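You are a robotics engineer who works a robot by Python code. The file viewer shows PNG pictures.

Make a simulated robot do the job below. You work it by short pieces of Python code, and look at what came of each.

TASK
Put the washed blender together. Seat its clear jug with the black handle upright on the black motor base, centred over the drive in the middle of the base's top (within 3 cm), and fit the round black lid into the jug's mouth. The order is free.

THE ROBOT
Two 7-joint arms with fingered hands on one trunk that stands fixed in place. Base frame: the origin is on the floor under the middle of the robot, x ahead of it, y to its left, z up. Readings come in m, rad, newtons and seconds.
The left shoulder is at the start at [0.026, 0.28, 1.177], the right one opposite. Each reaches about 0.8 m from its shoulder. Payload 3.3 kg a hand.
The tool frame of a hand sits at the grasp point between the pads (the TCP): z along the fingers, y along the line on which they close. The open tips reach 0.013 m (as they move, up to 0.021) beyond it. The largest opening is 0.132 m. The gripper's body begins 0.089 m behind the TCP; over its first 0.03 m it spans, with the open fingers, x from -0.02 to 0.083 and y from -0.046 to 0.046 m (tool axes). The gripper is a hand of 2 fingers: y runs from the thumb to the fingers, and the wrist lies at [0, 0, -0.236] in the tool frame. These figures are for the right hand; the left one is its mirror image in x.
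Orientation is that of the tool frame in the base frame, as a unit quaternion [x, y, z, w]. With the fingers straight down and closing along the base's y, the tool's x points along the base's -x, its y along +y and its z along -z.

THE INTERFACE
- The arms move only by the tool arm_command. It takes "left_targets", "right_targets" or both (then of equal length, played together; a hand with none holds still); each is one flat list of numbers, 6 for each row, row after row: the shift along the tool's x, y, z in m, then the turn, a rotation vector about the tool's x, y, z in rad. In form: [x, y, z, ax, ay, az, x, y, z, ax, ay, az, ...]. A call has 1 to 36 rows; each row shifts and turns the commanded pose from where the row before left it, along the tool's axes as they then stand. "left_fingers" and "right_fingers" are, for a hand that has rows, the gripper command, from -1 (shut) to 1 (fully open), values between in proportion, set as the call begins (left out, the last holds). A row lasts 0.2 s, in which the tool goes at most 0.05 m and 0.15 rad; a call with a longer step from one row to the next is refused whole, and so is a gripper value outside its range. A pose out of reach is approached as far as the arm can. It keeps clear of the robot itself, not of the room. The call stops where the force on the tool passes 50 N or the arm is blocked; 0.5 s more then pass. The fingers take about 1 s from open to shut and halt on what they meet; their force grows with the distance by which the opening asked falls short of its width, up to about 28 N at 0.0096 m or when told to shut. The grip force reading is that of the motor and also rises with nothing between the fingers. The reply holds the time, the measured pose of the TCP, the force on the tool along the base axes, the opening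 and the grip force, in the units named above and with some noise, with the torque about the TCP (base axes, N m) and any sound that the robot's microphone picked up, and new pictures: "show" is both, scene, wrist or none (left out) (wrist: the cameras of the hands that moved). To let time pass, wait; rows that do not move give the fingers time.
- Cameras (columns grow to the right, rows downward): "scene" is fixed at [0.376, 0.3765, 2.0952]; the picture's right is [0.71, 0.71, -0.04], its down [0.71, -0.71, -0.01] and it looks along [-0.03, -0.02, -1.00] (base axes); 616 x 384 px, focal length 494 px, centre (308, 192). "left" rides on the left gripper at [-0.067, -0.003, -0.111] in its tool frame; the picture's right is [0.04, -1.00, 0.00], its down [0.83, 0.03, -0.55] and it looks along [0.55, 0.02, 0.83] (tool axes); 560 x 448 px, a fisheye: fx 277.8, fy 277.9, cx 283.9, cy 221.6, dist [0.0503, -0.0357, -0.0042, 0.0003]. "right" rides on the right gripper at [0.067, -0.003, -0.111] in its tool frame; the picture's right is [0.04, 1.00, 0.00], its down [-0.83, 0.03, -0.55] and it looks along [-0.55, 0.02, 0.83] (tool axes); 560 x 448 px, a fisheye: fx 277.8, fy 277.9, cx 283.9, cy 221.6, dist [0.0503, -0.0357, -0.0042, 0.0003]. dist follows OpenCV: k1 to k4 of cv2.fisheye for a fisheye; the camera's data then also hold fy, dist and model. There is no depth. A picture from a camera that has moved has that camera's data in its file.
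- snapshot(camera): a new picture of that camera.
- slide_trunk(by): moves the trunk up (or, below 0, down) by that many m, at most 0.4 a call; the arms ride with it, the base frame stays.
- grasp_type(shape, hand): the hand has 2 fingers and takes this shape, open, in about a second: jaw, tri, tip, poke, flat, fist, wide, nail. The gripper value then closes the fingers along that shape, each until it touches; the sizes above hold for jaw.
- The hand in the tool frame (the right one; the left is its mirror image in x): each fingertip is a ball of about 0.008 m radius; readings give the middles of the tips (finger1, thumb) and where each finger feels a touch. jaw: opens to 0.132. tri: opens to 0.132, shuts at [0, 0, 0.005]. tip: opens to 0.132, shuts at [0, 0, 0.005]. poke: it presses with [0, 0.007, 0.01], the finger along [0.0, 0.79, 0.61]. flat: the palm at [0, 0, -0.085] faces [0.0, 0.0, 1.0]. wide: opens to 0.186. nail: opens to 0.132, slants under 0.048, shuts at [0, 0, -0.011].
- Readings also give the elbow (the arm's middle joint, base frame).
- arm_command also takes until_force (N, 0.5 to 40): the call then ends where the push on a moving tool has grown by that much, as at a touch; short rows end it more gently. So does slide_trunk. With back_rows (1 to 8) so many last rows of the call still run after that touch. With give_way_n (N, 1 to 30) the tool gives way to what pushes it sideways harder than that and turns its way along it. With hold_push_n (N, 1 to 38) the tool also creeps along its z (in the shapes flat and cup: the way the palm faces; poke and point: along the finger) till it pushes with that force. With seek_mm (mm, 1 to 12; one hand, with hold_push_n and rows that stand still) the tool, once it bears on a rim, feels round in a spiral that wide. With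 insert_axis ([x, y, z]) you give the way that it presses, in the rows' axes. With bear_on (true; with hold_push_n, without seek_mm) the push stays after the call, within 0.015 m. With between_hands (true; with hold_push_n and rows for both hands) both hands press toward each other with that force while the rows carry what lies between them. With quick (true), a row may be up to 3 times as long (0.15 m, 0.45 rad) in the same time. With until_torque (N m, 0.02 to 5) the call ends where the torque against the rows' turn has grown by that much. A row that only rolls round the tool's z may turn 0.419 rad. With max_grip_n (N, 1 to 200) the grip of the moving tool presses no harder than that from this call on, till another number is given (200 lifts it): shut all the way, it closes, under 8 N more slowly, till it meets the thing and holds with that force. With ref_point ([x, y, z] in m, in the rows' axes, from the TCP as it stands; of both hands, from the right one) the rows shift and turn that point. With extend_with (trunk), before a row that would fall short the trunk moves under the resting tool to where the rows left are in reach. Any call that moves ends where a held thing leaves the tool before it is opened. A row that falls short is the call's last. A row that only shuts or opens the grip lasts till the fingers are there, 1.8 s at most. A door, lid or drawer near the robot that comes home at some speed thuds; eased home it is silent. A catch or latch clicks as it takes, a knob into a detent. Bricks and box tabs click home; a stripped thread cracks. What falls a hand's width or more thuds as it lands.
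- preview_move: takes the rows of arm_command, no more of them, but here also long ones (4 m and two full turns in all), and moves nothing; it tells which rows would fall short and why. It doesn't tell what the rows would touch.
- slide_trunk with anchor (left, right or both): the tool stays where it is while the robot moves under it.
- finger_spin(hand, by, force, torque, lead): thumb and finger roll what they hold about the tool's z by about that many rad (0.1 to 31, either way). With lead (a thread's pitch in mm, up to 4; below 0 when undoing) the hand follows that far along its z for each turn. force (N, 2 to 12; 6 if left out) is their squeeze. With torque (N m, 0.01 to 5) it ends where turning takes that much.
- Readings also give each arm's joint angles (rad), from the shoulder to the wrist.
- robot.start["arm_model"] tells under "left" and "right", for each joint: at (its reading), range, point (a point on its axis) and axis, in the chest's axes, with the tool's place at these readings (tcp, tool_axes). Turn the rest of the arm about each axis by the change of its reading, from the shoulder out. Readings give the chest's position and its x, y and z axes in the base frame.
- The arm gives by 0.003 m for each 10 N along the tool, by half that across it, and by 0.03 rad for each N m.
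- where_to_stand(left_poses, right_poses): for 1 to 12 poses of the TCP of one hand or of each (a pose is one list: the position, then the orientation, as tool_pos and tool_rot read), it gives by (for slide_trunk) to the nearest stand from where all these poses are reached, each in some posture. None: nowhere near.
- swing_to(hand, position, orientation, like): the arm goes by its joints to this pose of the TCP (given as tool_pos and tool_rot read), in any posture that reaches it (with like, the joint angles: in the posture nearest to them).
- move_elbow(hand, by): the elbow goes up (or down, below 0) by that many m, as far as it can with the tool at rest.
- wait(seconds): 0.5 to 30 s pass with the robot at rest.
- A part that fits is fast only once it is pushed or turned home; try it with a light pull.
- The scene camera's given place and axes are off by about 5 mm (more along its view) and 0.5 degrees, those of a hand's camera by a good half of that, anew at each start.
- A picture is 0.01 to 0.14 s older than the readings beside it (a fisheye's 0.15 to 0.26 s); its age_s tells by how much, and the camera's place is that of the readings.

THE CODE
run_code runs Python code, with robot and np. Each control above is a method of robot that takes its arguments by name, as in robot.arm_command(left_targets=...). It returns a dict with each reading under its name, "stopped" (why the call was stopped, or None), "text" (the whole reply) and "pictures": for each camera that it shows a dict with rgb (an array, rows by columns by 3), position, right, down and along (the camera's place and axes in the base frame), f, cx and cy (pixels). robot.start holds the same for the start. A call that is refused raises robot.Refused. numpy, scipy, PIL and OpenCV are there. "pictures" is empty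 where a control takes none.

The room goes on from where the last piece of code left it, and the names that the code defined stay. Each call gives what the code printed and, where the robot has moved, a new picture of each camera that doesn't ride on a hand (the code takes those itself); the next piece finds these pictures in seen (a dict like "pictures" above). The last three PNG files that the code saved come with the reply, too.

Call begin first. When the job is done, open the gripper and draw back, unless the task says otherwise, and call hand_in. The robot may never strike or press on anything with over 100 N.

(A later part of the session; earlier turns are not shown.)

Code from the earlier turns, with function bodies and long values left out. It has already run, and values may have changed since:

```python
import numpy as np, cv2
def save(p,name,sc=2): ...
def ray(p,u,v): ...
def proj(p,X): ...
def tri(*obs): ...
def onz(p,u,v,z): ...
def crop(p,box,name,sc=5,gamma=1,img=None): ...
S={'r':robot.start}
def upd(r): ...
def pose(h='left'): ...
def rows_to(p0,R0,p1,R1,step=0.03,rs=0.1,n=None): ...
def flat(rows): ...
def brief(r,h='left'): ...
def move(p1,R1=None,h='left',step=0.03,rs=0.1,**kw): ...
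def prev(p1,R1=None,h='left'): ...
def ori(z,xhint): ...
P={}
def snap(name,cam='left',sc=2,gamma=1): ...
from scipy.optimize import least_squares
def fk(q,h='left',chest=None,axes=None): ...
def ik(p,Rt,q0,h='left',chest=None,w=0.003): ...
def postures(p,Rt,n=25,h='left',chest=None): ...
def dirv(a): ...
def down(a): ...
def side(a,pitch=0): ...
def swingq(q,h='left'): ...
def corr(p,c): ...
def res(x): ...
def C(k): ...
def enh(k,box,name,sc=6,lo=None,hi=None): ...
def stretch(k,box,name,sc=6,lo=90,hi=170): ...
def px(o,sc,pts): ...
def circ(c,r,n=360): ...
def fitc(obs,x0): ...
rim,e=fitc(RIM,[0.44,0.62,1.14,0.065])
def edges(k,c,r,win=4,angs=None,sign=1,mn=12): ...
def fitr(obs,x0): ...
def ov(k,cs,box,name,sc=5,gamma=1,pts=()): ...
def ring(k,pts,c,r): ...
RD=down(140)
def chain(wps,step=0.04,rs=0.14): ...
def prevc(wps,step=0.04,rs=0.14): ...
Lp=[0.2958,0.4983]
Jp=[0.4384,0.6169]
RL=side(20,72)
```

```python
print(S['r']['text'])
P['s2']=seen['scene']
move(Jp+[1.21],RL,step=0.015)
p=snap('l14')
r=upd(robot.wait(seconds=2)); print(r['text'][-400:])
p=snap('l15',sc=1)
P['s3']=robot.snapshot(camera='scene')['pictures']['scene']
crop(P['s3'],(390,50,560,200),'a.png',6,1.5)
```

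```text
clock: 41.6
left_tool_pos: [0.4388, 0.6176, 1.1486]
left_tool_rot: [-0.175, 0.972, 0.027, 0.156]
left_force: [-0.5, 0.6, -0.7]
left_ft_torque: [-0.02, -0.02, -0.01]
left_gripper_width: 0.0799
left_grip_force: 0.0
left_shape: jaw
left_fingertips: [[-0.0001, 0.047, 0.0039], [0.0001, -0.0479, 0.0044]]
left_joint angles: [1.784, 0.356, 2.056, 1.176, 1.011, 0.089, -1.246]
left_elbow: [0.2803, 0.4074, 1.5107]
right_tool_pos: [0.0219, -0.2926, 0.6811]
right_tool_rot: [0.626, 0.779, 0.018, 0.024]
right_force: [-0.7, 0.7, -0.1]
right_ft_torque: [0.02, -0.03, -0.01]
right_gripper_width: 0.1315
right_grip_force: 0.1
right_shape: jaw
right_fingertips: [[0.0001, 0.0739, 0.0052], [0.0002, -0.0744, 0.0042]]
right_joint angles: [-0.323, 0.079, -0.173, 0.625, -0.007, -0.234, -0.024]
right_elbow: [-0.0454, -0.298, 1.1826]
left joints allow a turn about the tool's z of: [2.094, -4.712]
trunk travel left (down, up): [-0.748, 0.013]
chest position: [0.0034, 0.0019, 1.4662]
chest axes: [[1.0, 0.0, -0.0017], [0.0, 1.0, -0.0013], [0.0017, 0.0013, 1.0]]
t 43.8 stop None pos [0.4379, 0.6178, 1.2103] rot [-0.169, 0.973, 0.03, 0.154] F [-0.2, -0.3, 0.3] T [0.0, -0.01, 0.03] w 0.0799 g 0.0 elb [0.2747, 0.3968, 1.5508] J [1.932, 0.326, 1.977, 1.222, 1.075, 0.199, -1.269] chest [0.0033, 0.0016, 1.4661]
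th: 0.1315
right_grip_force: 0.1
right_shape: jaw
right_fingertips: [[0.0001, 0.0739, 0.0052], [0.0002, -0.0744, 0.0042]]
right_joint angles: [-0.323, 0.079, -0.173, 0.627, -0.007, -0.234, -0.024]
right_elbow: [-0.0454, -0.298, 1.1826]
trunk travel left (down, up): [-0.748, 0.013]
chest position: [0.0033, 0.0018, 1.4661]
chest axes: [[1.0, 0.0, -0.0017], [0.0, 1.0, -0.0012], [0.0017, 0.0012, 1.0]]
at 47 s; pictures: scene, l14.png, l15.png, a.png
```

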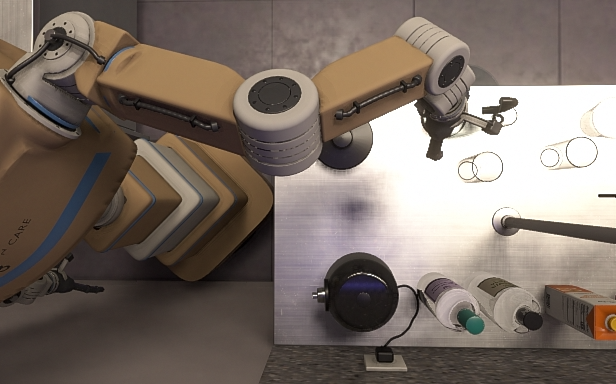

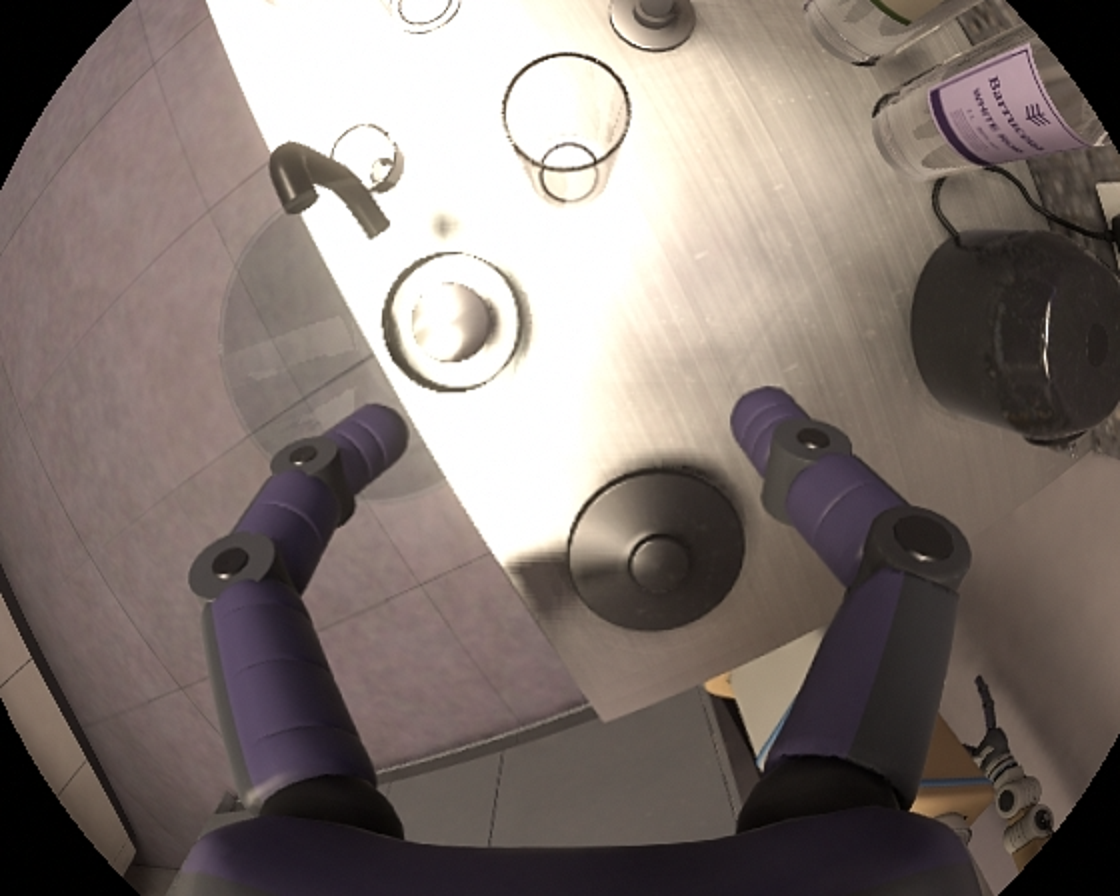

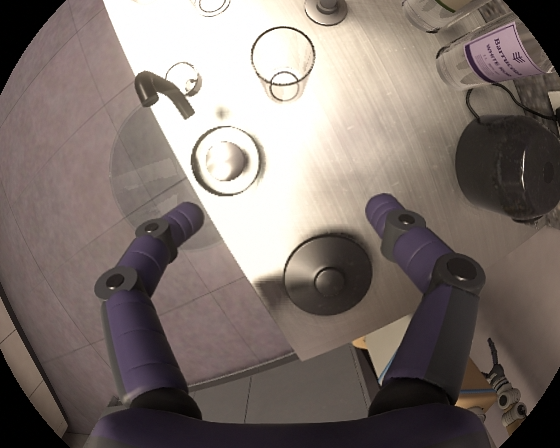

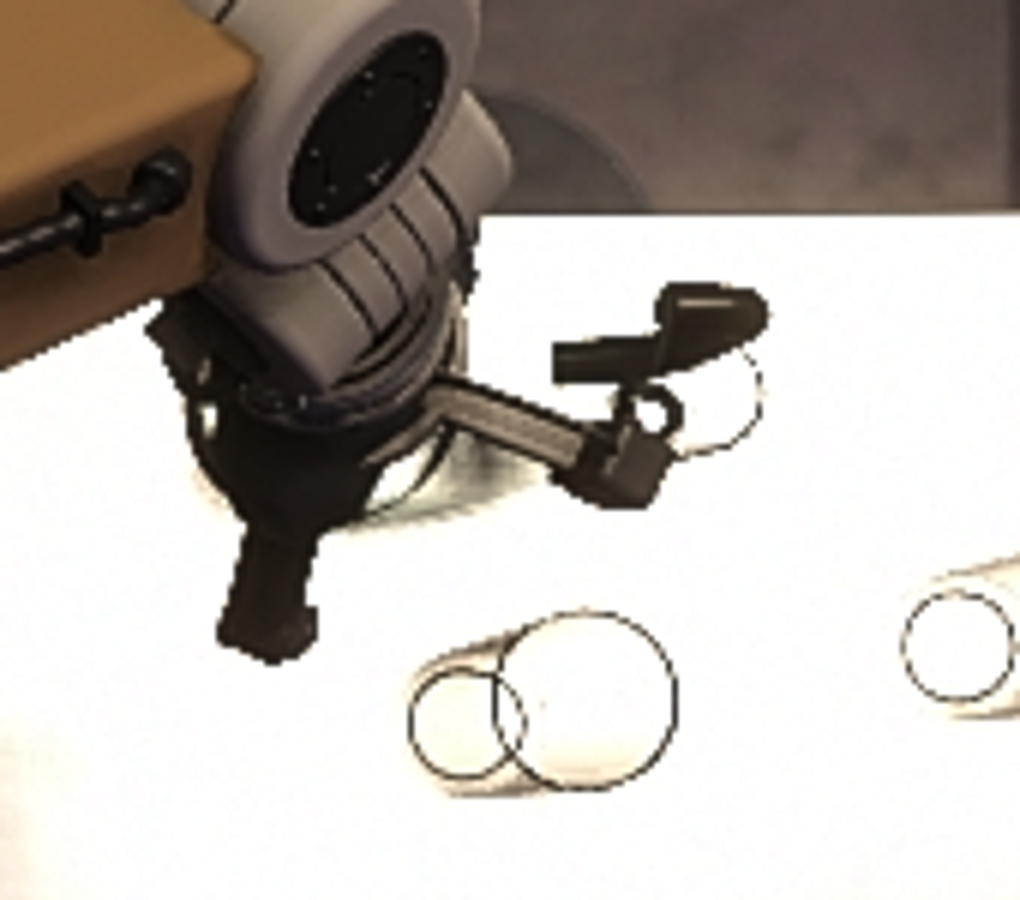

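```python
for k in ['l12']:
    col,e=fitr({k:edges(k,[0.4384,0.6169,0.944],0.0505,3) for k in ['l12','l6','l7','l9']},np.array([0.4384,0.6169,0.944,0.0505]));print('old collar',col,e)
g=onz(C('l14'),452/2,321/2,0.944);print(g)
c2=np.array([g[0],g[1],0.944,0.0505])
for it in range(2):
    for k in ['l13','l14','l15']:
        pts=edges(k,c2[:3],c2[3],3);X=np.array([onz(C(k),u,v,0.944) for u,v in pts])
        s=least_squares(lambda x:np.hypot(*(X[:,:2]-x[:2]).T)-x[2],[c2[0],c2[1],0.05],loss='cauchy',f_scale=0.0005);print(k,s.x.round(4))
    c2[:2]=s.x[:2]
RIM2={'l14':px((0,0),2,[(283,213),(247,252),(226,300),(219,345),(228,395),(252,440),(372,500),(410,496),(442,483)]),'l13':px((0,0),1,[(92,100),(72,128),(64,165),(68,205),(84,240),(165,284),(195,274),(214,262)])}
print(fitc(RIM2,[c2[0],c2[1],1.119,0.068]))
ov('l14',[[c2[0],c2[1],1.119,0.068],c2],(90,60,330,280),'a.png',4,1.0)
J2=list(c2[:2])
for nm,Rt in [('s20,72',side(20,72)),('s35,65',side(35,65)),('s30,60',side(30,60))]:
    print(nm);prevc([(Lp+[1.2],Rt),(Lp+[0.95],Rt),(Lp+[1.19],Rt),(J2+[1.19],Rt),(J2+[1.13],Rt),(J2+[1.22],Rt)],step=0.05)
```

```text
old collar [0.4384 0.6176 0.9433 0.0511] 0.0006
[0.42933354 0.70029876 0.944     ]
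l13 [0.4266 0.7013 0.0507]
l14 [0.4279 0.7009 0.0508]
l15 [0.4277 0.701  0.0507]
l13 [0.4257 0.7016 0.0506]
l14 [0.4279 0.7009 0.0507]
l15 [0.4279 0.7009 0.0508]
(array([0.4262, 0.7016, 1.1194, 0.0659]), np.float64(0.0007))
s20,72
23 every row is in reach
s35,65
23 every row is in reach
s30,60
23 every row is in reach
at 47 s; pictures: scene, a.png
```

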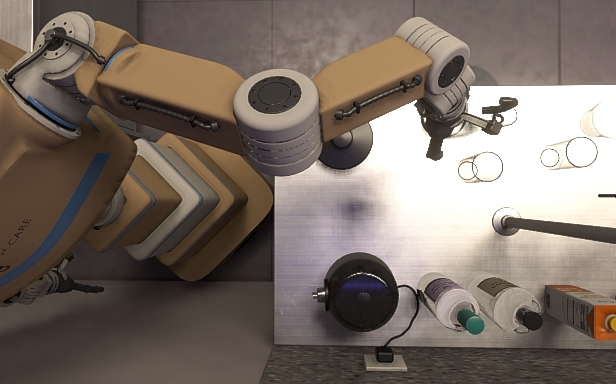

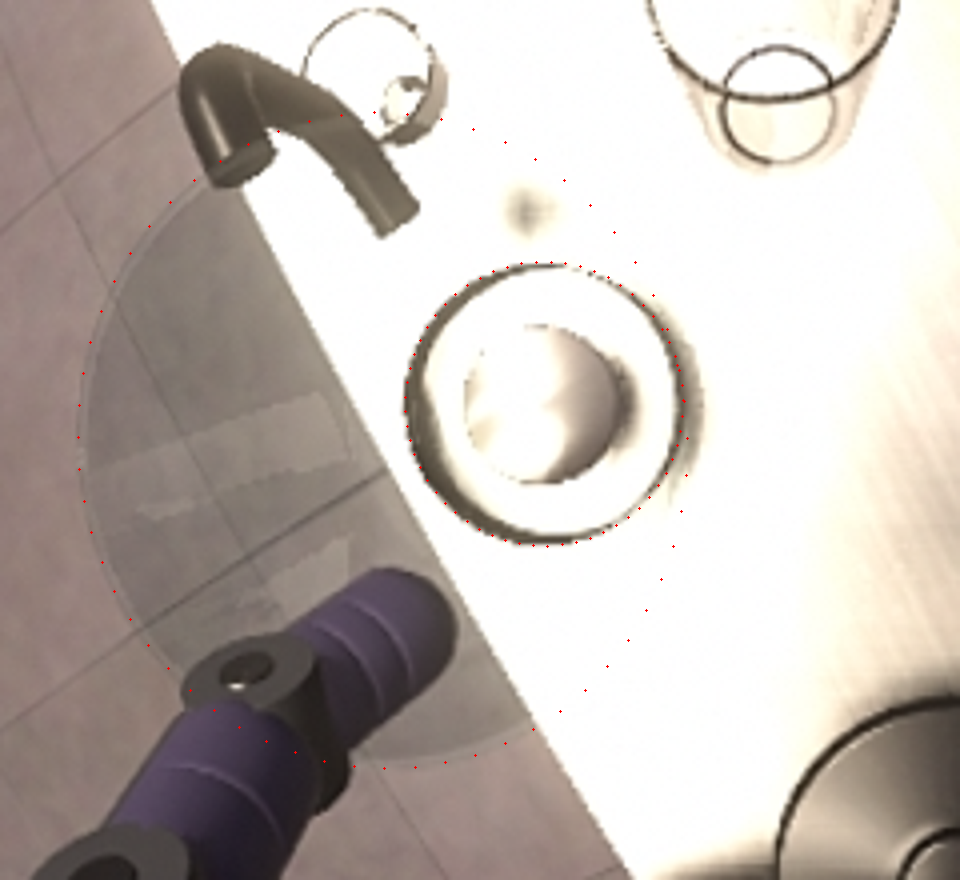

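```python
RL=side(30,66)
J2=[0.427,0.701]
move(J2+[1.20],RL,step=0.025)
p=snap('l16',sc=1)
def fitz(k,c,r,win=3,sign=1,mn=12):
    c=np.array(c,float)
    for it in range(2):
        pts=edges(k,c,r,win,sign=sign,mn=mn);X=np.array([onz(C(k),u,v,c[2]) for u,v in pts])
        s=least_squares(lambda x:np.hypot(*(X[:,:2]-x[:2]).T)-x[2],[c[0],c[1],r],loss='cauchy',f_scale=0.0005);c[:2]=s.x[:2];r=s.x[2]
    return s.x.round(4),len(pts)
print(fitz('l16',J2+[0.944],0.051))
ov('l16',[J2+[1.119,0.0675],J2+[0.944,0.051]],(160,100,400,340),'a.png',4,1.0)
move(Lp+[1.20],RL,step=0.03)
move(Lp+[1.02],RL,step=0.03)
p=snap('l17',gamma=0.7)
print(fitz('l17',Lp+[0.9345],0.072))
```

```text
t 48.4 stop None pos [0.4275, 0.6992, 1.1999] rot [-0.253, 0.946, 0.053, 0.198] F [-0.5, -0.5, 0.9] T [0.01, -0.02, -0.05] w 0.0799 g 0.0 elb [0.2483, 0.4496, 1.5286] J [1.887, 0.536, 2.018, 1.018, 0.981, 0.169, -1.15] chest [0.0031, 0.0023, 1.4661]
(array([0.4264, 0.7037, 0.0505]), 72)
t 51.8 stop None pos [0.2969, 0.499, 1.2003] rot [-0.255, 0.944, 0.052, 0.201] F [0.6, 0.4, -0.4] T [-0.06, 0.02, 0.02] w 0.0799 g 0.0 elb [0.2876, 0.2963, 1.5865] J [2.025, -0.028, 1.915, 2.384, 1.11, -0.321, -1.78] chest [0.0029, 0.001, 1.4656]
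t 53.8 stop None pos [0.2952, 0.498, 1.0192] rot [-0.255, 0.944, 0.053, 0.202] F [0.0, -0.4, 0.1] T [-0.01, 0.0, 0.02] w 0.0799 g 0.0 elb [0.3061, 0.3011, 1.4145] J [1.449, -0.005, 2.25, 1.998, 0.878, -0.794, -1.335] chest [0.0029, 0.001, 1.4656]
(array([0.2963, 0.4974, 0.0722]), 64)
at 54 s; pictures: scene, l16.png, a.png, l17.png
```

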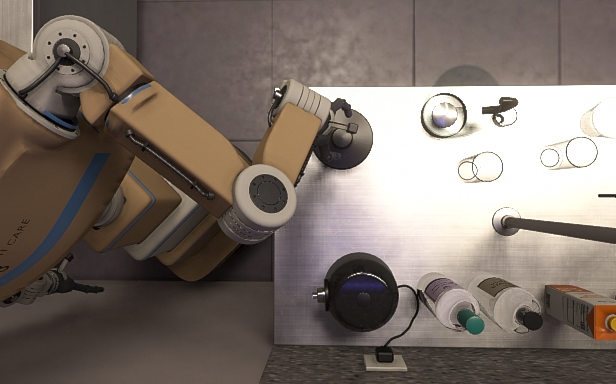

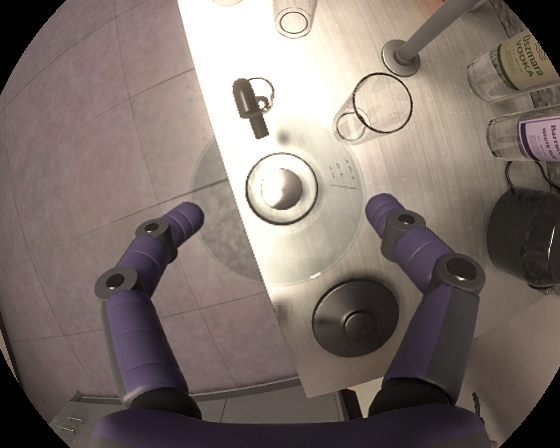

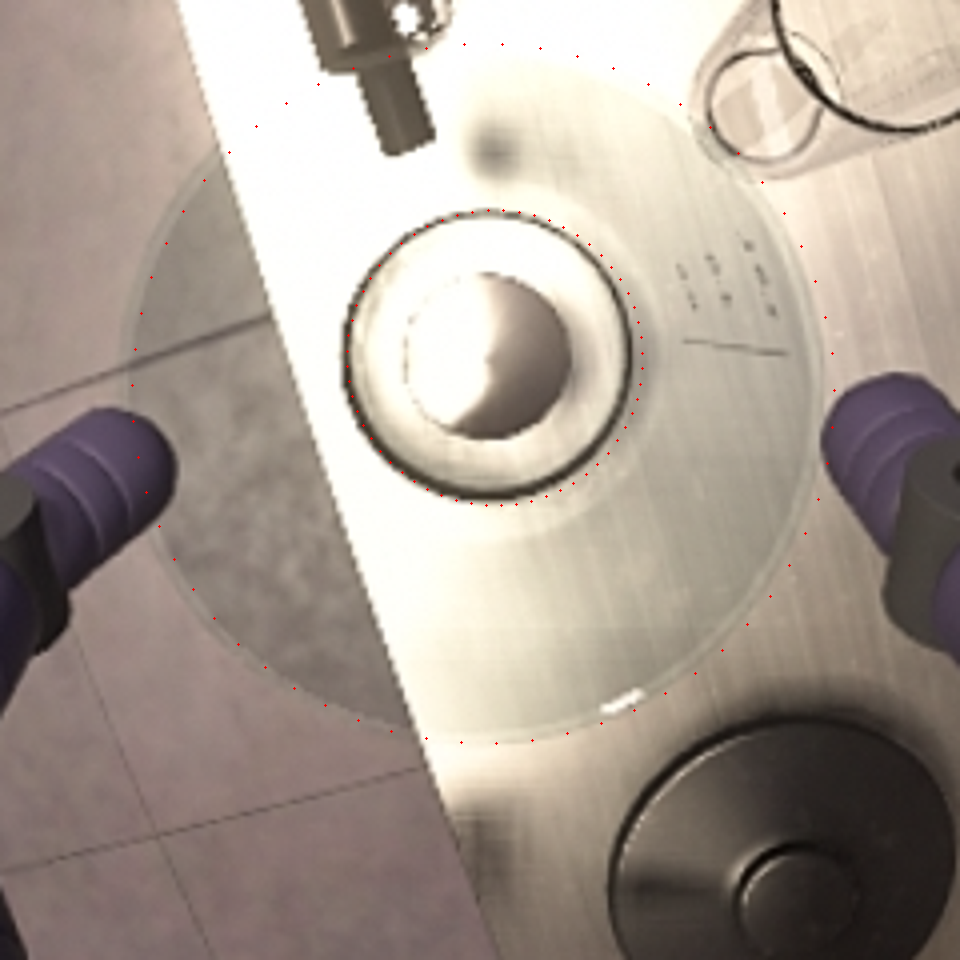

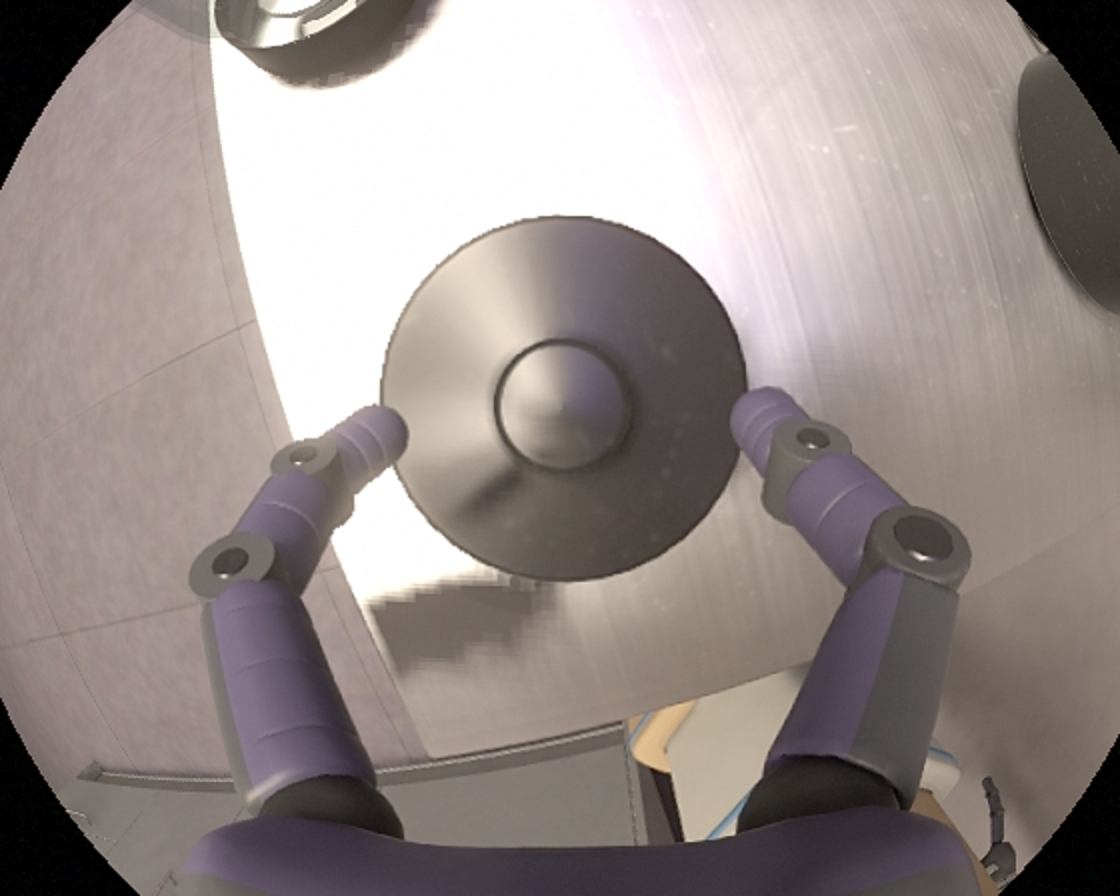

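```python
G=[0.2946,0.4972]
move(G+[0.968],RL,step=0.015,left_fingers=-0.03)
r=upd(robot.wait(seconds=0.5));brief(r)
r=move(G+[0.940],RL,step=0.002,until_force=2.5)
print(r['text'])
p=snap('l18',gamma=0.7)
```

```text
t 55.8 stop None pos [0.296, 0.4976, 0.9668] rot [-0.251, 0.945, 0.055, 0.203] F [-0.4, -0.2, 1.7] T [0.02, 0.01, 0.0] w 0.0638 g 0.1 elb [0.2915, 0.2809, 1.3564] J [1.248, -0.08, 2.238, 1.824, 0.728, -0.857, -1.037] chest [0.0022, 0.0005, 1.4671]
t 56.3 stop None pos [0.296, 0.4977, 0.9668] rot [-0.251, 0.945, 0.054, 0.202] F [-0.6, 0.3, -0.2] T [-0.04, 0.0, -0.01] w 0.0641 g 0.1 elb [0.2915, 0.2809, 1.3564] J [1.248, -0.079, 2.236, 1.824, 0.73, -0.857, -1.038] chest [0.0022, 0.0006, 1.4671]
t 59.1 stop stopped in row 12 (left hand): the force on the tool changed by as much as was asked; the commanded pose now lies on the row's line, as far along as the tool got pos [0.2953, 0.4972, 0.9505] rot [-0.255, 0.944, 0.054, 0.201] F [-0.2, 0.6, 2.8] T [0.04, 0.01, -0.03] w 0.0643 g 0.1 elb [0.2844, 0.2709, 1.3427] J [1.182, -0.11, 2.224, 1.768, 0.656, -0.864, -0.909] chest [0.0021, 0.0005, 1.4667]
   >> left_touch: [[0.0048, 0.041, 0.0148], -]
clock: 59.1
left_tool_pos: [0.2953, 0.4972, 0.9505]
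left_tool_rot: [-0.255, 0.944, 0.054, 0.201]
left_force: [-0.2, 0.6, 2.8]
left_ft_torque: [0.04, 0.01, -0.03]
left_gripper_width: 0.0643
left_grip_force: 0.1
left_shape: jaw
left_fingertips: [[-0.0001, 0.0394, 0.0046], [-0.0002, -0.0414, 0.0045]]
left_touch: [[0.0048, 0.041, 0.0148], -]
left_joint angles: [1.182, -0.11, 2.224, 1.768, 0.656, -0.864, -0.909]
left_elbow: [0.2844, 0.2709, 1.3427]
right_tool_pos: [0.0204, -0.2932, 0.6806]
right_tool_rot: [0.626, 0.779, 0.018, 0.024]
right_force: [0.3, 0.6, -0.4]
right_ft_torque: [-0.02, -0.01, -0.02]
right_gripper_width: 0.1315
right_grip_force: 0.0
right_shape: jaw
right_fingertips: [[0.0001, 0.0739, 0.0052], [0.0002, -0.0744, 0.0042]]
right_joint angles: [-0.312, 0.077, -0.176, 0.607, -0.007, -0.225, -0.023]
right_elbow: [-0.0412, -0.2975, 1.1805]
left joints allow a turn about the tool's z of: [1.222, -4.189]
trunk travel left (down, up): [-0.749, 0.012]
chest position: [0.0021, 0.0005, 1.4667]
chest axes: [[1.0, 0.0, -0.0013], [0.0, 1.0, -0.0003], [0.0013, 0.0003, 1.0]]
stopped in row 12 (left hand): the force on the tool changed by as much as was asked; the commanded pose now lies on the row's line, as far along as the tool got
at 60 s; pictures: scene, l18.png
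```

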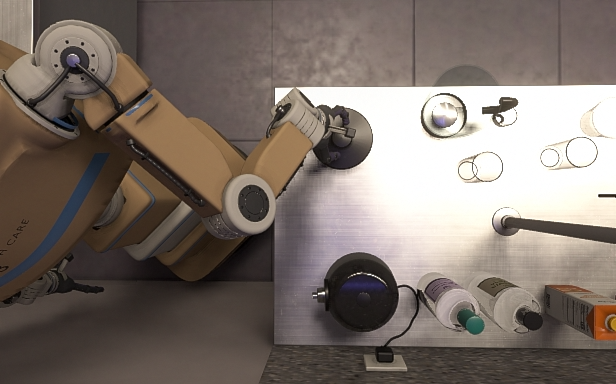

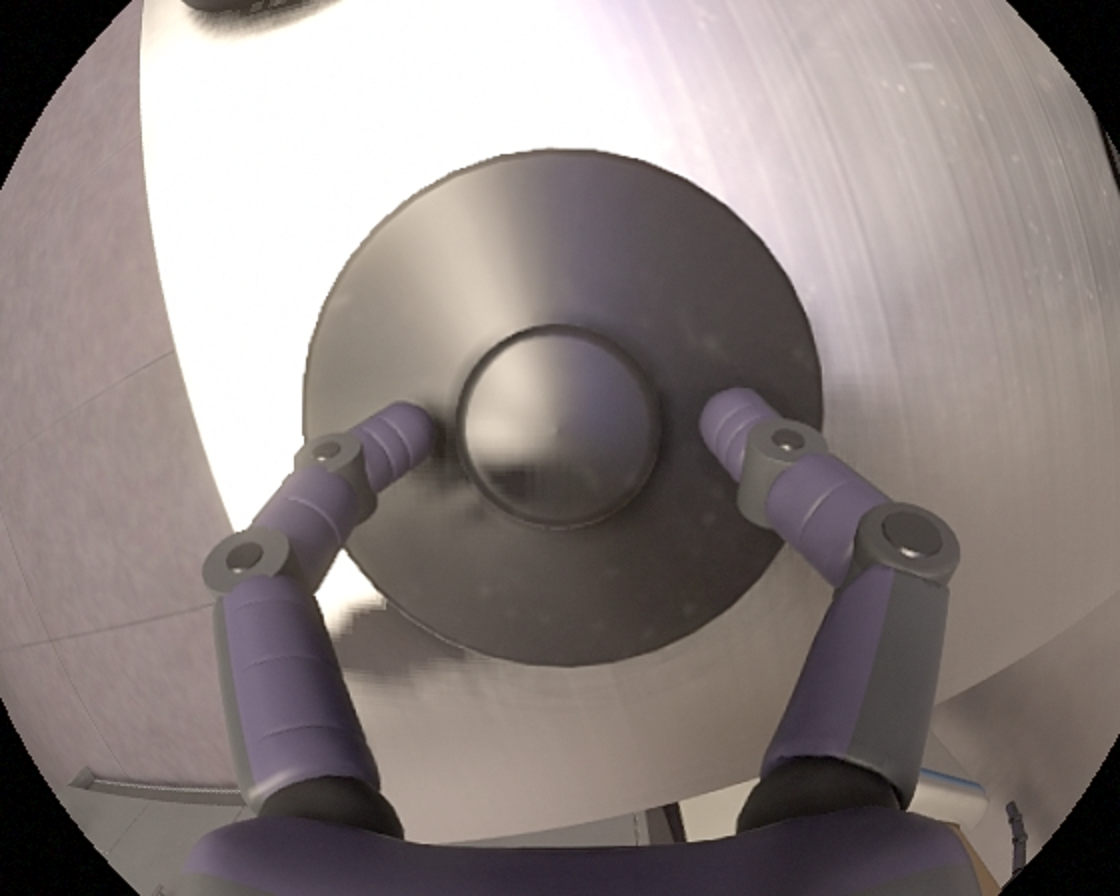

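```python
k=fitz('l18',[0.296,0.498,0.9345],0.072,win=5,mn=6);print(k)
p0,R0=pose(); kc=np.array([k[0][0],k[0][1],0.944]); print('knob in tool',R0.inv().apply(kc-p0).round(4))
d=R0.inv().apply(kc-p0)
sh=R0.apply([0,d[1]+0.001,0]); sh[2]=0.0006
r=upd(robot.arm_command(left_targets=flat([list(R0.inv().apply(sh))+[0,0,0],[0]*6])));brief(r)
r=upd(robot.arm_command(left_targets=[0]*6*6,left_fingers=-1,max_grip_n=18));brief(r);print(r['left_fingertips'])
p0,R0=pose()
r=move(p0+[0,0,0.025],R0,step=0.005)
r=upd(robot.wait(seconds=1));brief(r);print(r['left_fingertips'])
p=snap('l19',gamma=0.7)
```

```text
(array([0.2952, 0.4963, 0.072 ]), 67)
knob in tool [ 0.0031 -0.0007  0.0057]
t 60.4 stop None pos [0.2951, 0.4972, 0.95] rot [-0.255, 0.944, 0.053, 0.201] F [-0.4, 0.3, 1.4] T [0.01, 0.03, 0.03] w 0.0641 g 0.0 elb [0.2811, 0.2696, 1.3414] J [1.182, -0.108, 2.224, 1.766, 0.658, -0.864, -0.909] chest [0.0021, 0.0005, 1.4667]
   >> left_touch: [[0.0046, 0.0409, 0.0134], -]
t 62.8 stop None pos [0.2951, 0.4972, 0.95] rot [-0.255, 0.944, 0.053, 0.201] F [0.1, -0.8, -0.1] T [0.03, 0.06, 0.01] w 0.0455 g 17.9 elb [0.2811, 0.2696, 1.3414] J [1.182, -0.11, 2.225, 1.766, 0.654, -0.864, -0.908] chest [0.0021, 0.0005, 1.4667]
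   >> left_touch: [[-0.0004, 0.0273, 0.0065], [0.0, -0.024, 0.0044]]
[[0.0006, 0.0309, 0.0038], [-0.0003, -0.0298, 0.0046]]
t 64.5 stop None pos [0.2938, 0.4973, 0.9748] rot [-0.255, 0.944, 0.053, 0.201] F [0.0, -0.4, -0.8] T [-0.01, 0.06, 0.01] w 0.0455 g 17.9 elb [0.2896, 0.2674, 1.3514] J [1.22, -0.124, 2.157, 1.854, 0.794, -0.878, -1.007] chest [0.0022, 0.0007, 1.4667]
   >> left_touch: [[-0.0005, 0.0269, 0.0052], [0.0, -0.0239, 0.0044]]
t 65.5 stop None pos [0.2939, 0.4972, 0.9748] rot [-0.256, 0.944, 0.055, 0.201] F [-0.5, 0.5, -1.0] T [0.02, 0.03, 0.02] w 0.0455 g 18.1 elb [0.2896, 0.2674, 1.3514] J [1.22, -0.124, 2.157, 1.854, 0.796, -0.878, -1.007] chest [0.0022, 0.0007, 1.4667]
   >> left_touch: [[0.0001, 0.0262, 0.0053], [-0.0001, -0.0242, 0.0035]]
[[0.0006, 0.0309, 0.0038], [0.0001, -0.0288, 0.0043]]
at 66 s; pictures: scene, l19.png
```

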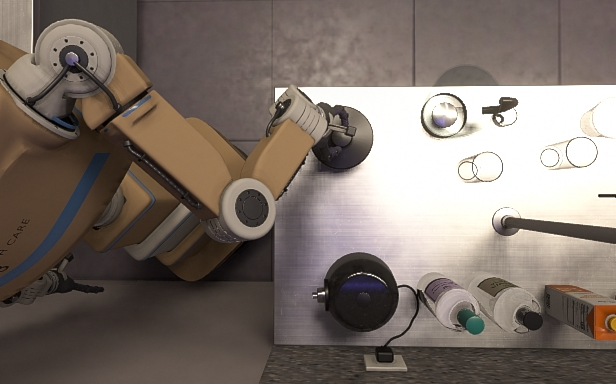

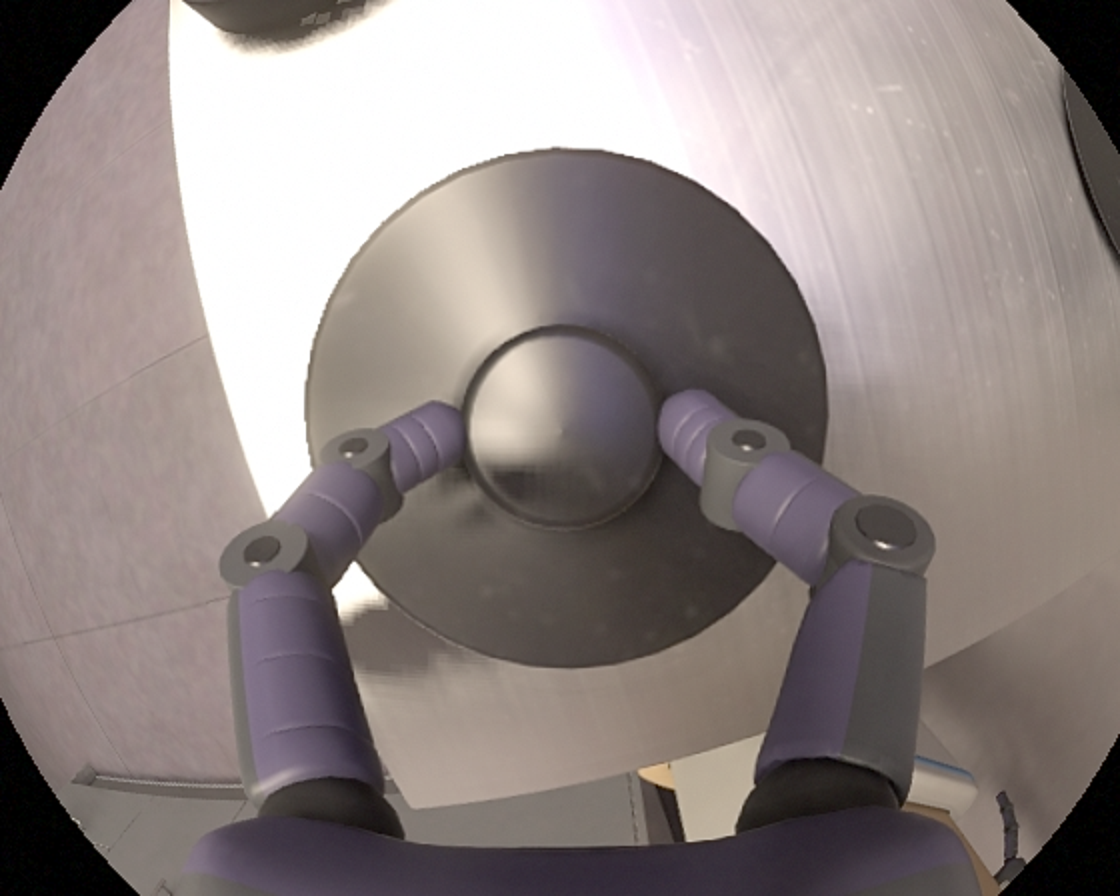

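```python
p0,R0=pose()
k=fitz('l19',[0.294,0.497,p0[2]-0.0155],0.072,win=5,mn=6);print(k,'offset',(k[0][:2]-p0[:2]).round(4))
move([0.295,0.497,1.20],RL,step=0.02)
move([0.37,0.615,1.20],RL,step=0.02)
p=snap('l20')
print(fitz('l20',J2+[0.944],0.051))
p0,R0=pose()
k=fitz('l20',[p0[0],p0[1],p0[2]-0.0155],0.072,win=5,mn=6);print(k,'offset',(k[0][:2]-p0[:2]).round(4))
```

```text
(array([0.2954, 0.4948, 0.0721]), 65) offset [ 0.0015 -0.0024]
t 68.8 stop None pos [0.2956, 0.4973, 1.2006] rot [-0.252, 0.945, 0.054, 0.201] F [-0.1, -0.1, 0.1] T [0.0, -0.01, 0.0] w 0.0456 g 17.2 elb [0.2935, 0.2935, 1.5705] J [1.955, -0.052, 1.843, 2.391, 1.215, -0.325, -1.798] chest [0.002, 0.0006, 1.4668]
   >> left_touch: [[-0.0003, 0.027, 0.0051], [-0.0001, -0.0238, 0.0036]]
t 70.7 stop None pos [0.3692, 0.6147, 1.1991] rot [-0.251, 0.946, 0.053, 0.2] F [0.4, -0.3, -0.6] T [0.02, -0.02, 0.01] w 0.0456 g 17.2 elb [0.2882, 0.3641, 1.5498] J [1.885, 0.202, 1.84, 1.709, 1.127, -0.152, -1.401] chest [0.0029, 0.0016, 1.4686]
   >> left_touch: [[0.0011, 0.026, 0.0048], [-0.0011, -0.0242, 0.0043]]
Traceback (most recent call last):
  File "code31", line 7, in <module>
    print(fitz('l20',J2+[0.944],0.051))
          ~~~~^^^^^^^^^^^^^^^^^^^^^^^^
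  File "code28", line 10, in fitz
    s=least_squares(lambda x:np.hypot(*(X[:,:2]-x[:2]).T)-x[2],[c[0],c[1],r],loss='cauchy',f_scale=0.0005);c[:2]=s.x[:2];r=s.x[2]
  File "code28", line 10, in <lambda>
    s=least_squares(lambda x:np.hypot(*(X[:,:2]-x[:2]).T)-x[2],[c[0],c[1],r],loss='cauchy',f_scale=0.0005);c[:2]=s.x[:2];r=s.x[2]
                                        ~^^^^^^
IndexError: too many indices for array: array is 1-dimensional, but 2 were indexed
at 71 s; pictures: scene, l20.png
```

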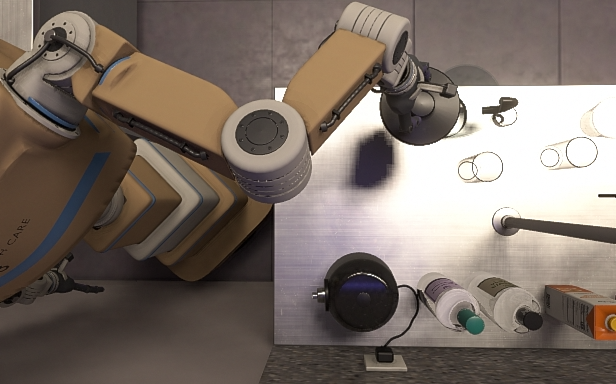

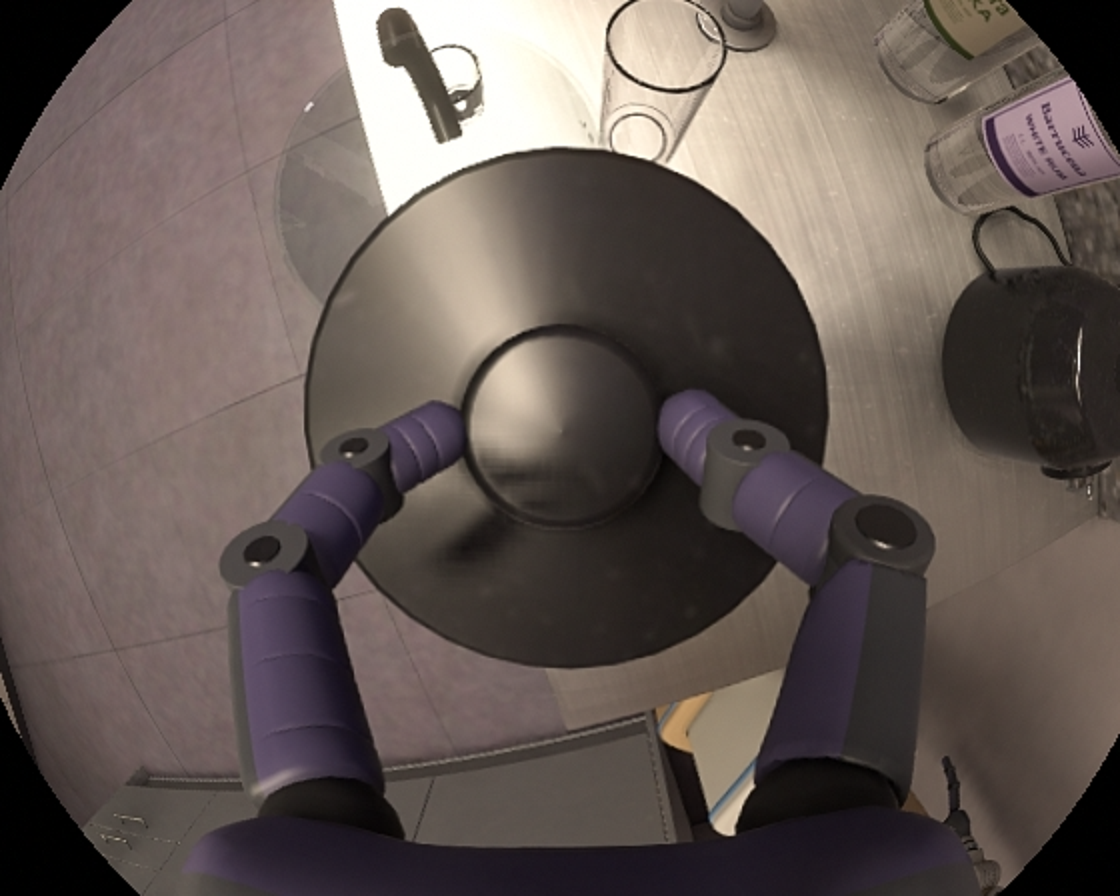

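```python
def fitpts(k,pts,z,r=None):
    X=np.array([onz(C(k),u,v,z) for u,v in pts])
    if r is None: s=least_squares(lambda x:np.hypot(*(X[:,:2]-x[:2]).T)-x[2],np.r_[X[:,:2].mean(0),0.06])
    else: s=least_squares(lambda x:np.hypot(*(X[:,:2]-x[:2]).T)-r,[0.427,0.701])
    return s.x.round(4),np.std(s.fun).round(4)
print('l16 rim',fitpts('l16',px((160,100),4,[(218,155),(150,255),(121,350),(126,460),(175,580),(280,683),(400,735),(500,744),(640,700),(760,595),(815,490),(824,380),(800,260),(690,115)]),1.119))
print('l20 rim',fitpts('l20',px((0,0),2,[(346,69),(305,106),(282,150),(274,205),(286,255),(320,302),(500,33),(560,65),(595,112)]),1.119,0.0668))
p0,R0=pose()
k=fitz('l20',[p0[0],p0[1],p0[2]-0.0155],0.072,win=5,mn=6);print(k,'offset',(k[0][:2]-p0[:2]).round(4))
T=[0.4247,0.7052]
move(T+[1.19],RL,step=0.02)
move(T+[1.165],RL,step=0.008)
p=snap('l21')
P['s4']=robot.snapshot(camera='scene')['pictures']['scene']
crop(P['s4'],(400,40,550,170),'a.png',6,0.8)
```

```text
l16 rim (array([0.4263, 0.7029, 0.0677]), np.float64(0.0004))
l20 rim (array([0.4263, 0.7021]), np.float64(0.0009))
(array([0.371 , 0.6132, 0.0726]), 63) offset [ 0.0018 -0.0015]
t 72.9 stop None pos [0.4252, 0.7057, 1.1897] rot [-0.252, 0.945, 0.055, 0.2] F [-0.1, -0.3, -0.5] T [0.0, -0.02, -0.01] w 0.0456 g 17.9 elb [0.2521, 0.451, 1.5145] J [1.805, 0.546, 1.957, 0.962, 1.038, 0.086, -1.079] chest [0.0029, 0.0016, 1.4686]
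   >> left_touch: [[0.0, 0.0261, 0.0054], [0.001, -0.024, 0.0041]]
t 74.8 stop None pos [0.4271, 0.7033, 1.1648] rot [-0.256, 0.944, 0.051, 0.201] F [0.5, 1.0, -1.4] T [-0.02, 0.03, -0.01] w 0.0456 g 18.3 elb [0.2521, 0.4566, 1.498] J [1.744, 0.557, 2.002, 0.941, 1.009, 0.052, -1.063] chest [0.0029, 0.0018, 1.4686]
   >> left_touch: [[0.0, 0.0261, 0.005], [-0.0001, -0.0239, 0.0044]]
at 75 s; pictures: scene, l21.png, a.png
```

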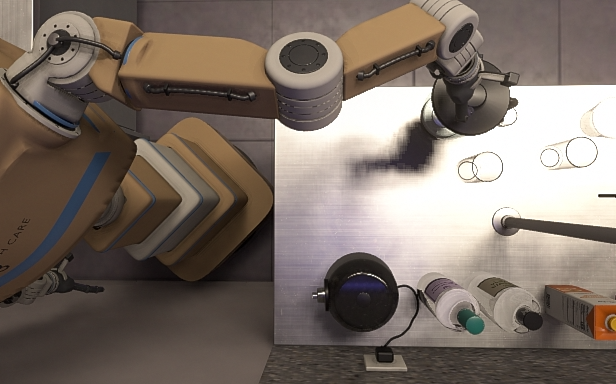

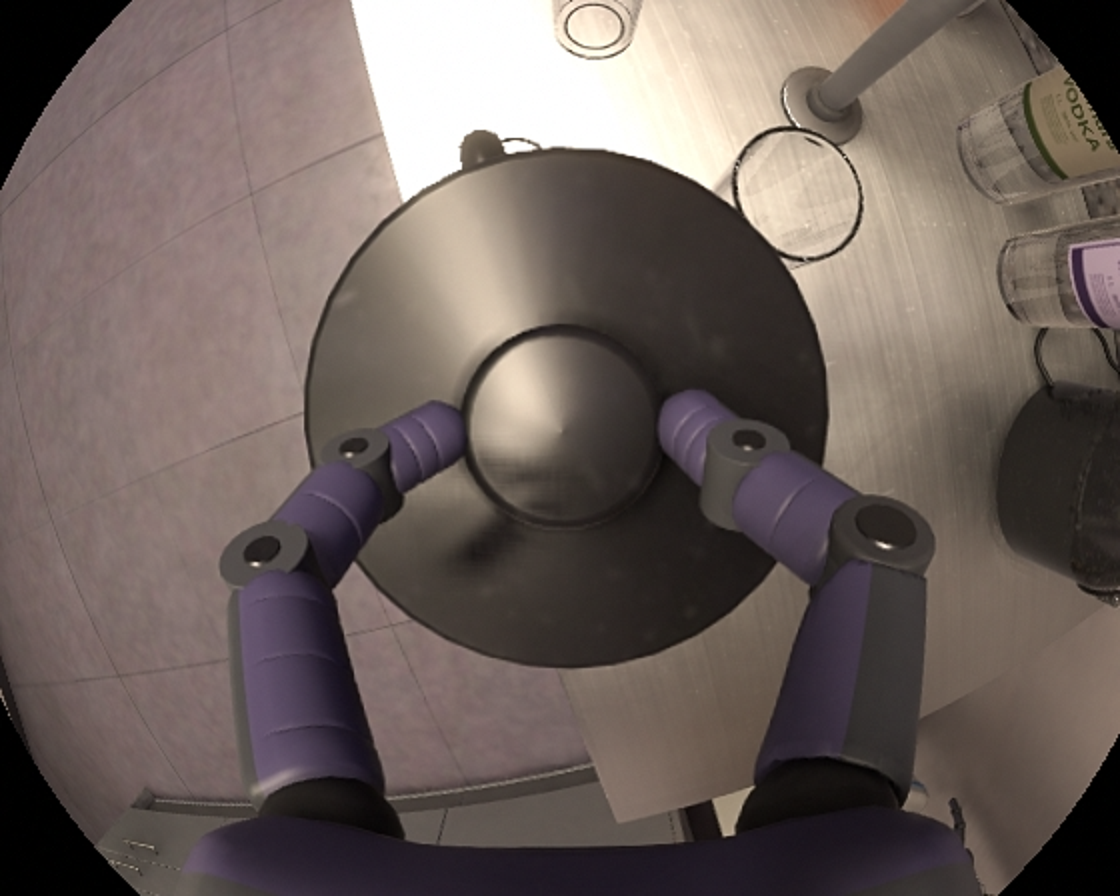

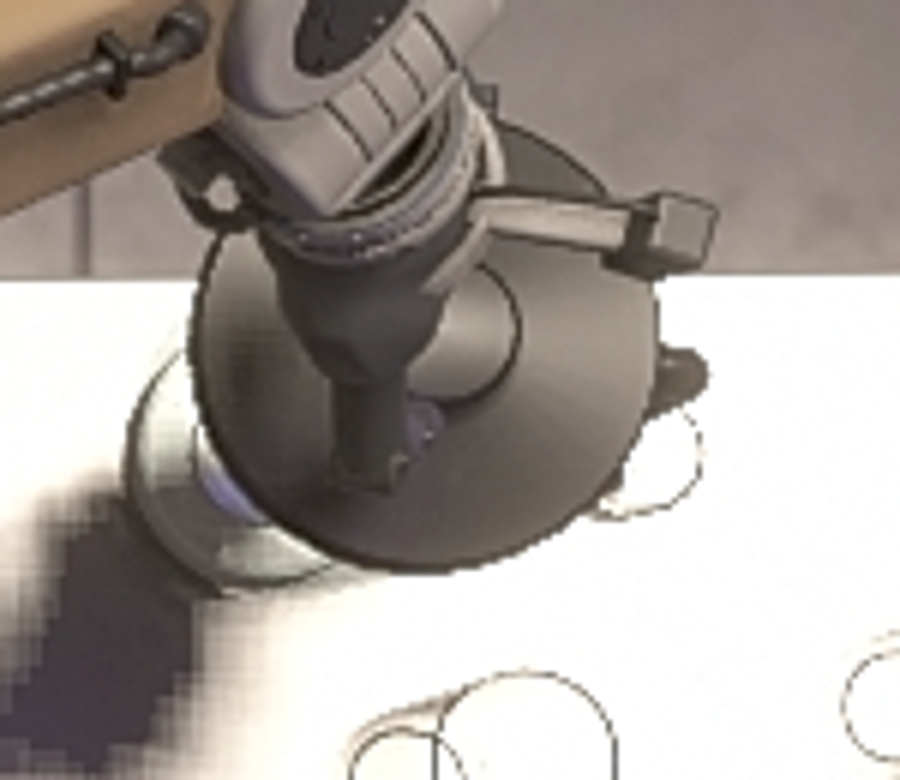

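```python
print('collar in scene, jug visible earlier?')
print('lid scene',fitpts('s4',px((400,40),6,[(215,240),(190,340),(205,440),(270,525),(350,562),(440,572),(540,545),(620,470),(655,380),(657,310),(600,190),(510,122)]),1.146))
print('lid scene auto',fitz('s4',[0.427,0.703,1.146],0.072,win=3,mn=6))
print('lid on counter scene',fitz('s1',[0.296,0.498,0.931],0.072,win=3,mn=6))
print('old collar scene',fitz('s1',[0.438,0.617,0.94],0.051,win=2,mn=6))
print('new collar scene',fitpts('s4',px((400,40),6,[(185,345),(145,385),(126,450),(140,520),(190,572),(250,592)]),0.935,0.0515))
def hl(k,q): return onz(C(k),*q,0.99).round(4)
print('handle low old/new',hl('s1',(459.2,142)),hl('s3',px((390,50),6,(553,362))))
r=upd(robot.wait(seconds=0.5));brief(r)
```

```text
collar in scene, jug visible earlier?
lid scene (array([0.4267, 0.7007, 0.0732]), np.float64(0.0007))
lid scene auto (array([0.4271, 0.7013, 0.0737]), 63)
lid on counter scene (array([0.2969, 0.4974, 0.0729]), 56)
old collar scene (array([0.4381, 0.616 , 0.0524]), 71)
new collar scene (array([0.4261, 0.6984]), np.float64(0.0004))
handle low old/new [0.4883 0.6674 0.99  ] [0.4745 0.7518 0.99  ]
t 75.8 stop None pos [0.427, 0.7035, 1.1653] rot [-0.256, 0.944, 0.05, 0.202] F [0.2, 0.3, -1.0] T [0.0, 0.0, 0.02] w 0.0456 g 18.0 elb [0.2522, 0.4575, 1.4965] J [1.744, 0.559, 2.0, 0.941, 1.009, 0.052, -1.063] chest [0.0029, 0.0019, 1.4686]
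   >> left_touch: [[0.0003, 0.0264, 0.005], [-0.0001, -0.0243, 0.0042]]
at 76 s; pictures: scene
```

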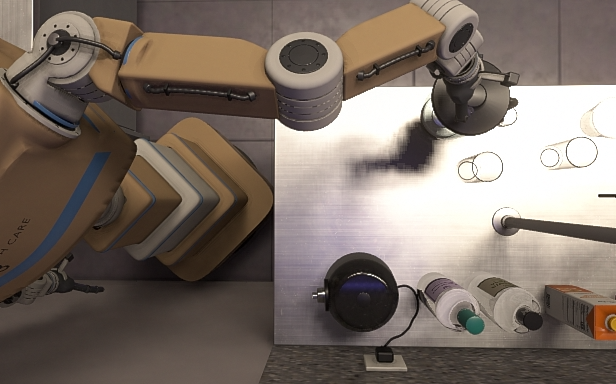

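```python
def rel(d,n=1,still=0,h='left',**kw):
    p0,R0=pose(h); v=list(R0.inv().apply(np.array(d,float)/n))+[0,0,0]
    r=upd(robot.arm_command(**{h+'_targets':flat([v]*n+[[0]*6]*still)},**kw));brief(r,h);return r
r=rel([-0.0022,0.0007,-0.002],1,2)
r=rel([0,0,-0.027],18,until_force=3)
r=upd(robot.wait(seconds=0.6));brief(r)
p=snap('l22')
```

```text
t 76.4 stop None pos [0.4228, 0.7054, 1.1631] rot [-0.256, 0.944, 0.051, 0.201] F [-0.4, 0.1, 0.0] T [-0.01, 0.03, 0.02] w 0.0456 g 18.2 elb [0.2499, 0.456, 1.4967] J [1.74, 0.56, 2.0, 0.948, 1.011, 0.044, -1.07] chest [0.0028, 0.002, 1.4686]
   >> left_touch: [[-0.0002, 0.0262, 0.0052], [-0.0003, -0.0233, 0.0035]]
t 80.3 stop stopped in row 17 (left hand): the force on the tool changed by as much as was asked; the commanded pose now lies on the row's line, as far along as the tool got pos [0.4239, 0.7053, 1.1424] rot [-0.256, 0.944, 0.052, 0.201] F [0.1, -1.1, 1.9] T [0.1, 0.04, 0.01] w 0.0455 g 17.9 elb [0.251, 0.4615, 1.4843] J [1.679, 0.574, 2.039, 0.911, 0.979, 0.023, -1.052] chest [0.0028, 0.0015, 1.4686]
   >> left_touch: [[0.0004, 0.0262, 0.0058], [0.0001, -0.0242, 0.0045]]
t 80.9 stop None pos [0.4239, 0.7052, 1.1424] rot [-0.256, 0.944, 0.051, 0.201] F [-0.2, 0.1, 0.0] T [0.08, 0.05, 0.0] w 0.0455 g 18.1 elb [0.2506, 0.4607, 1.4839] J [1.679, 0.574, 2.039, 0.911, 0.979, 0.023, -1.052] chest [0.0027, 0.0015, 1.4686]
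   >> left_touch: [[0.0005, 0.0275, 0.0058], [-0.0003, -0.0238, 0.0041]]
at 81 s; pictures: scene, l22.png
```

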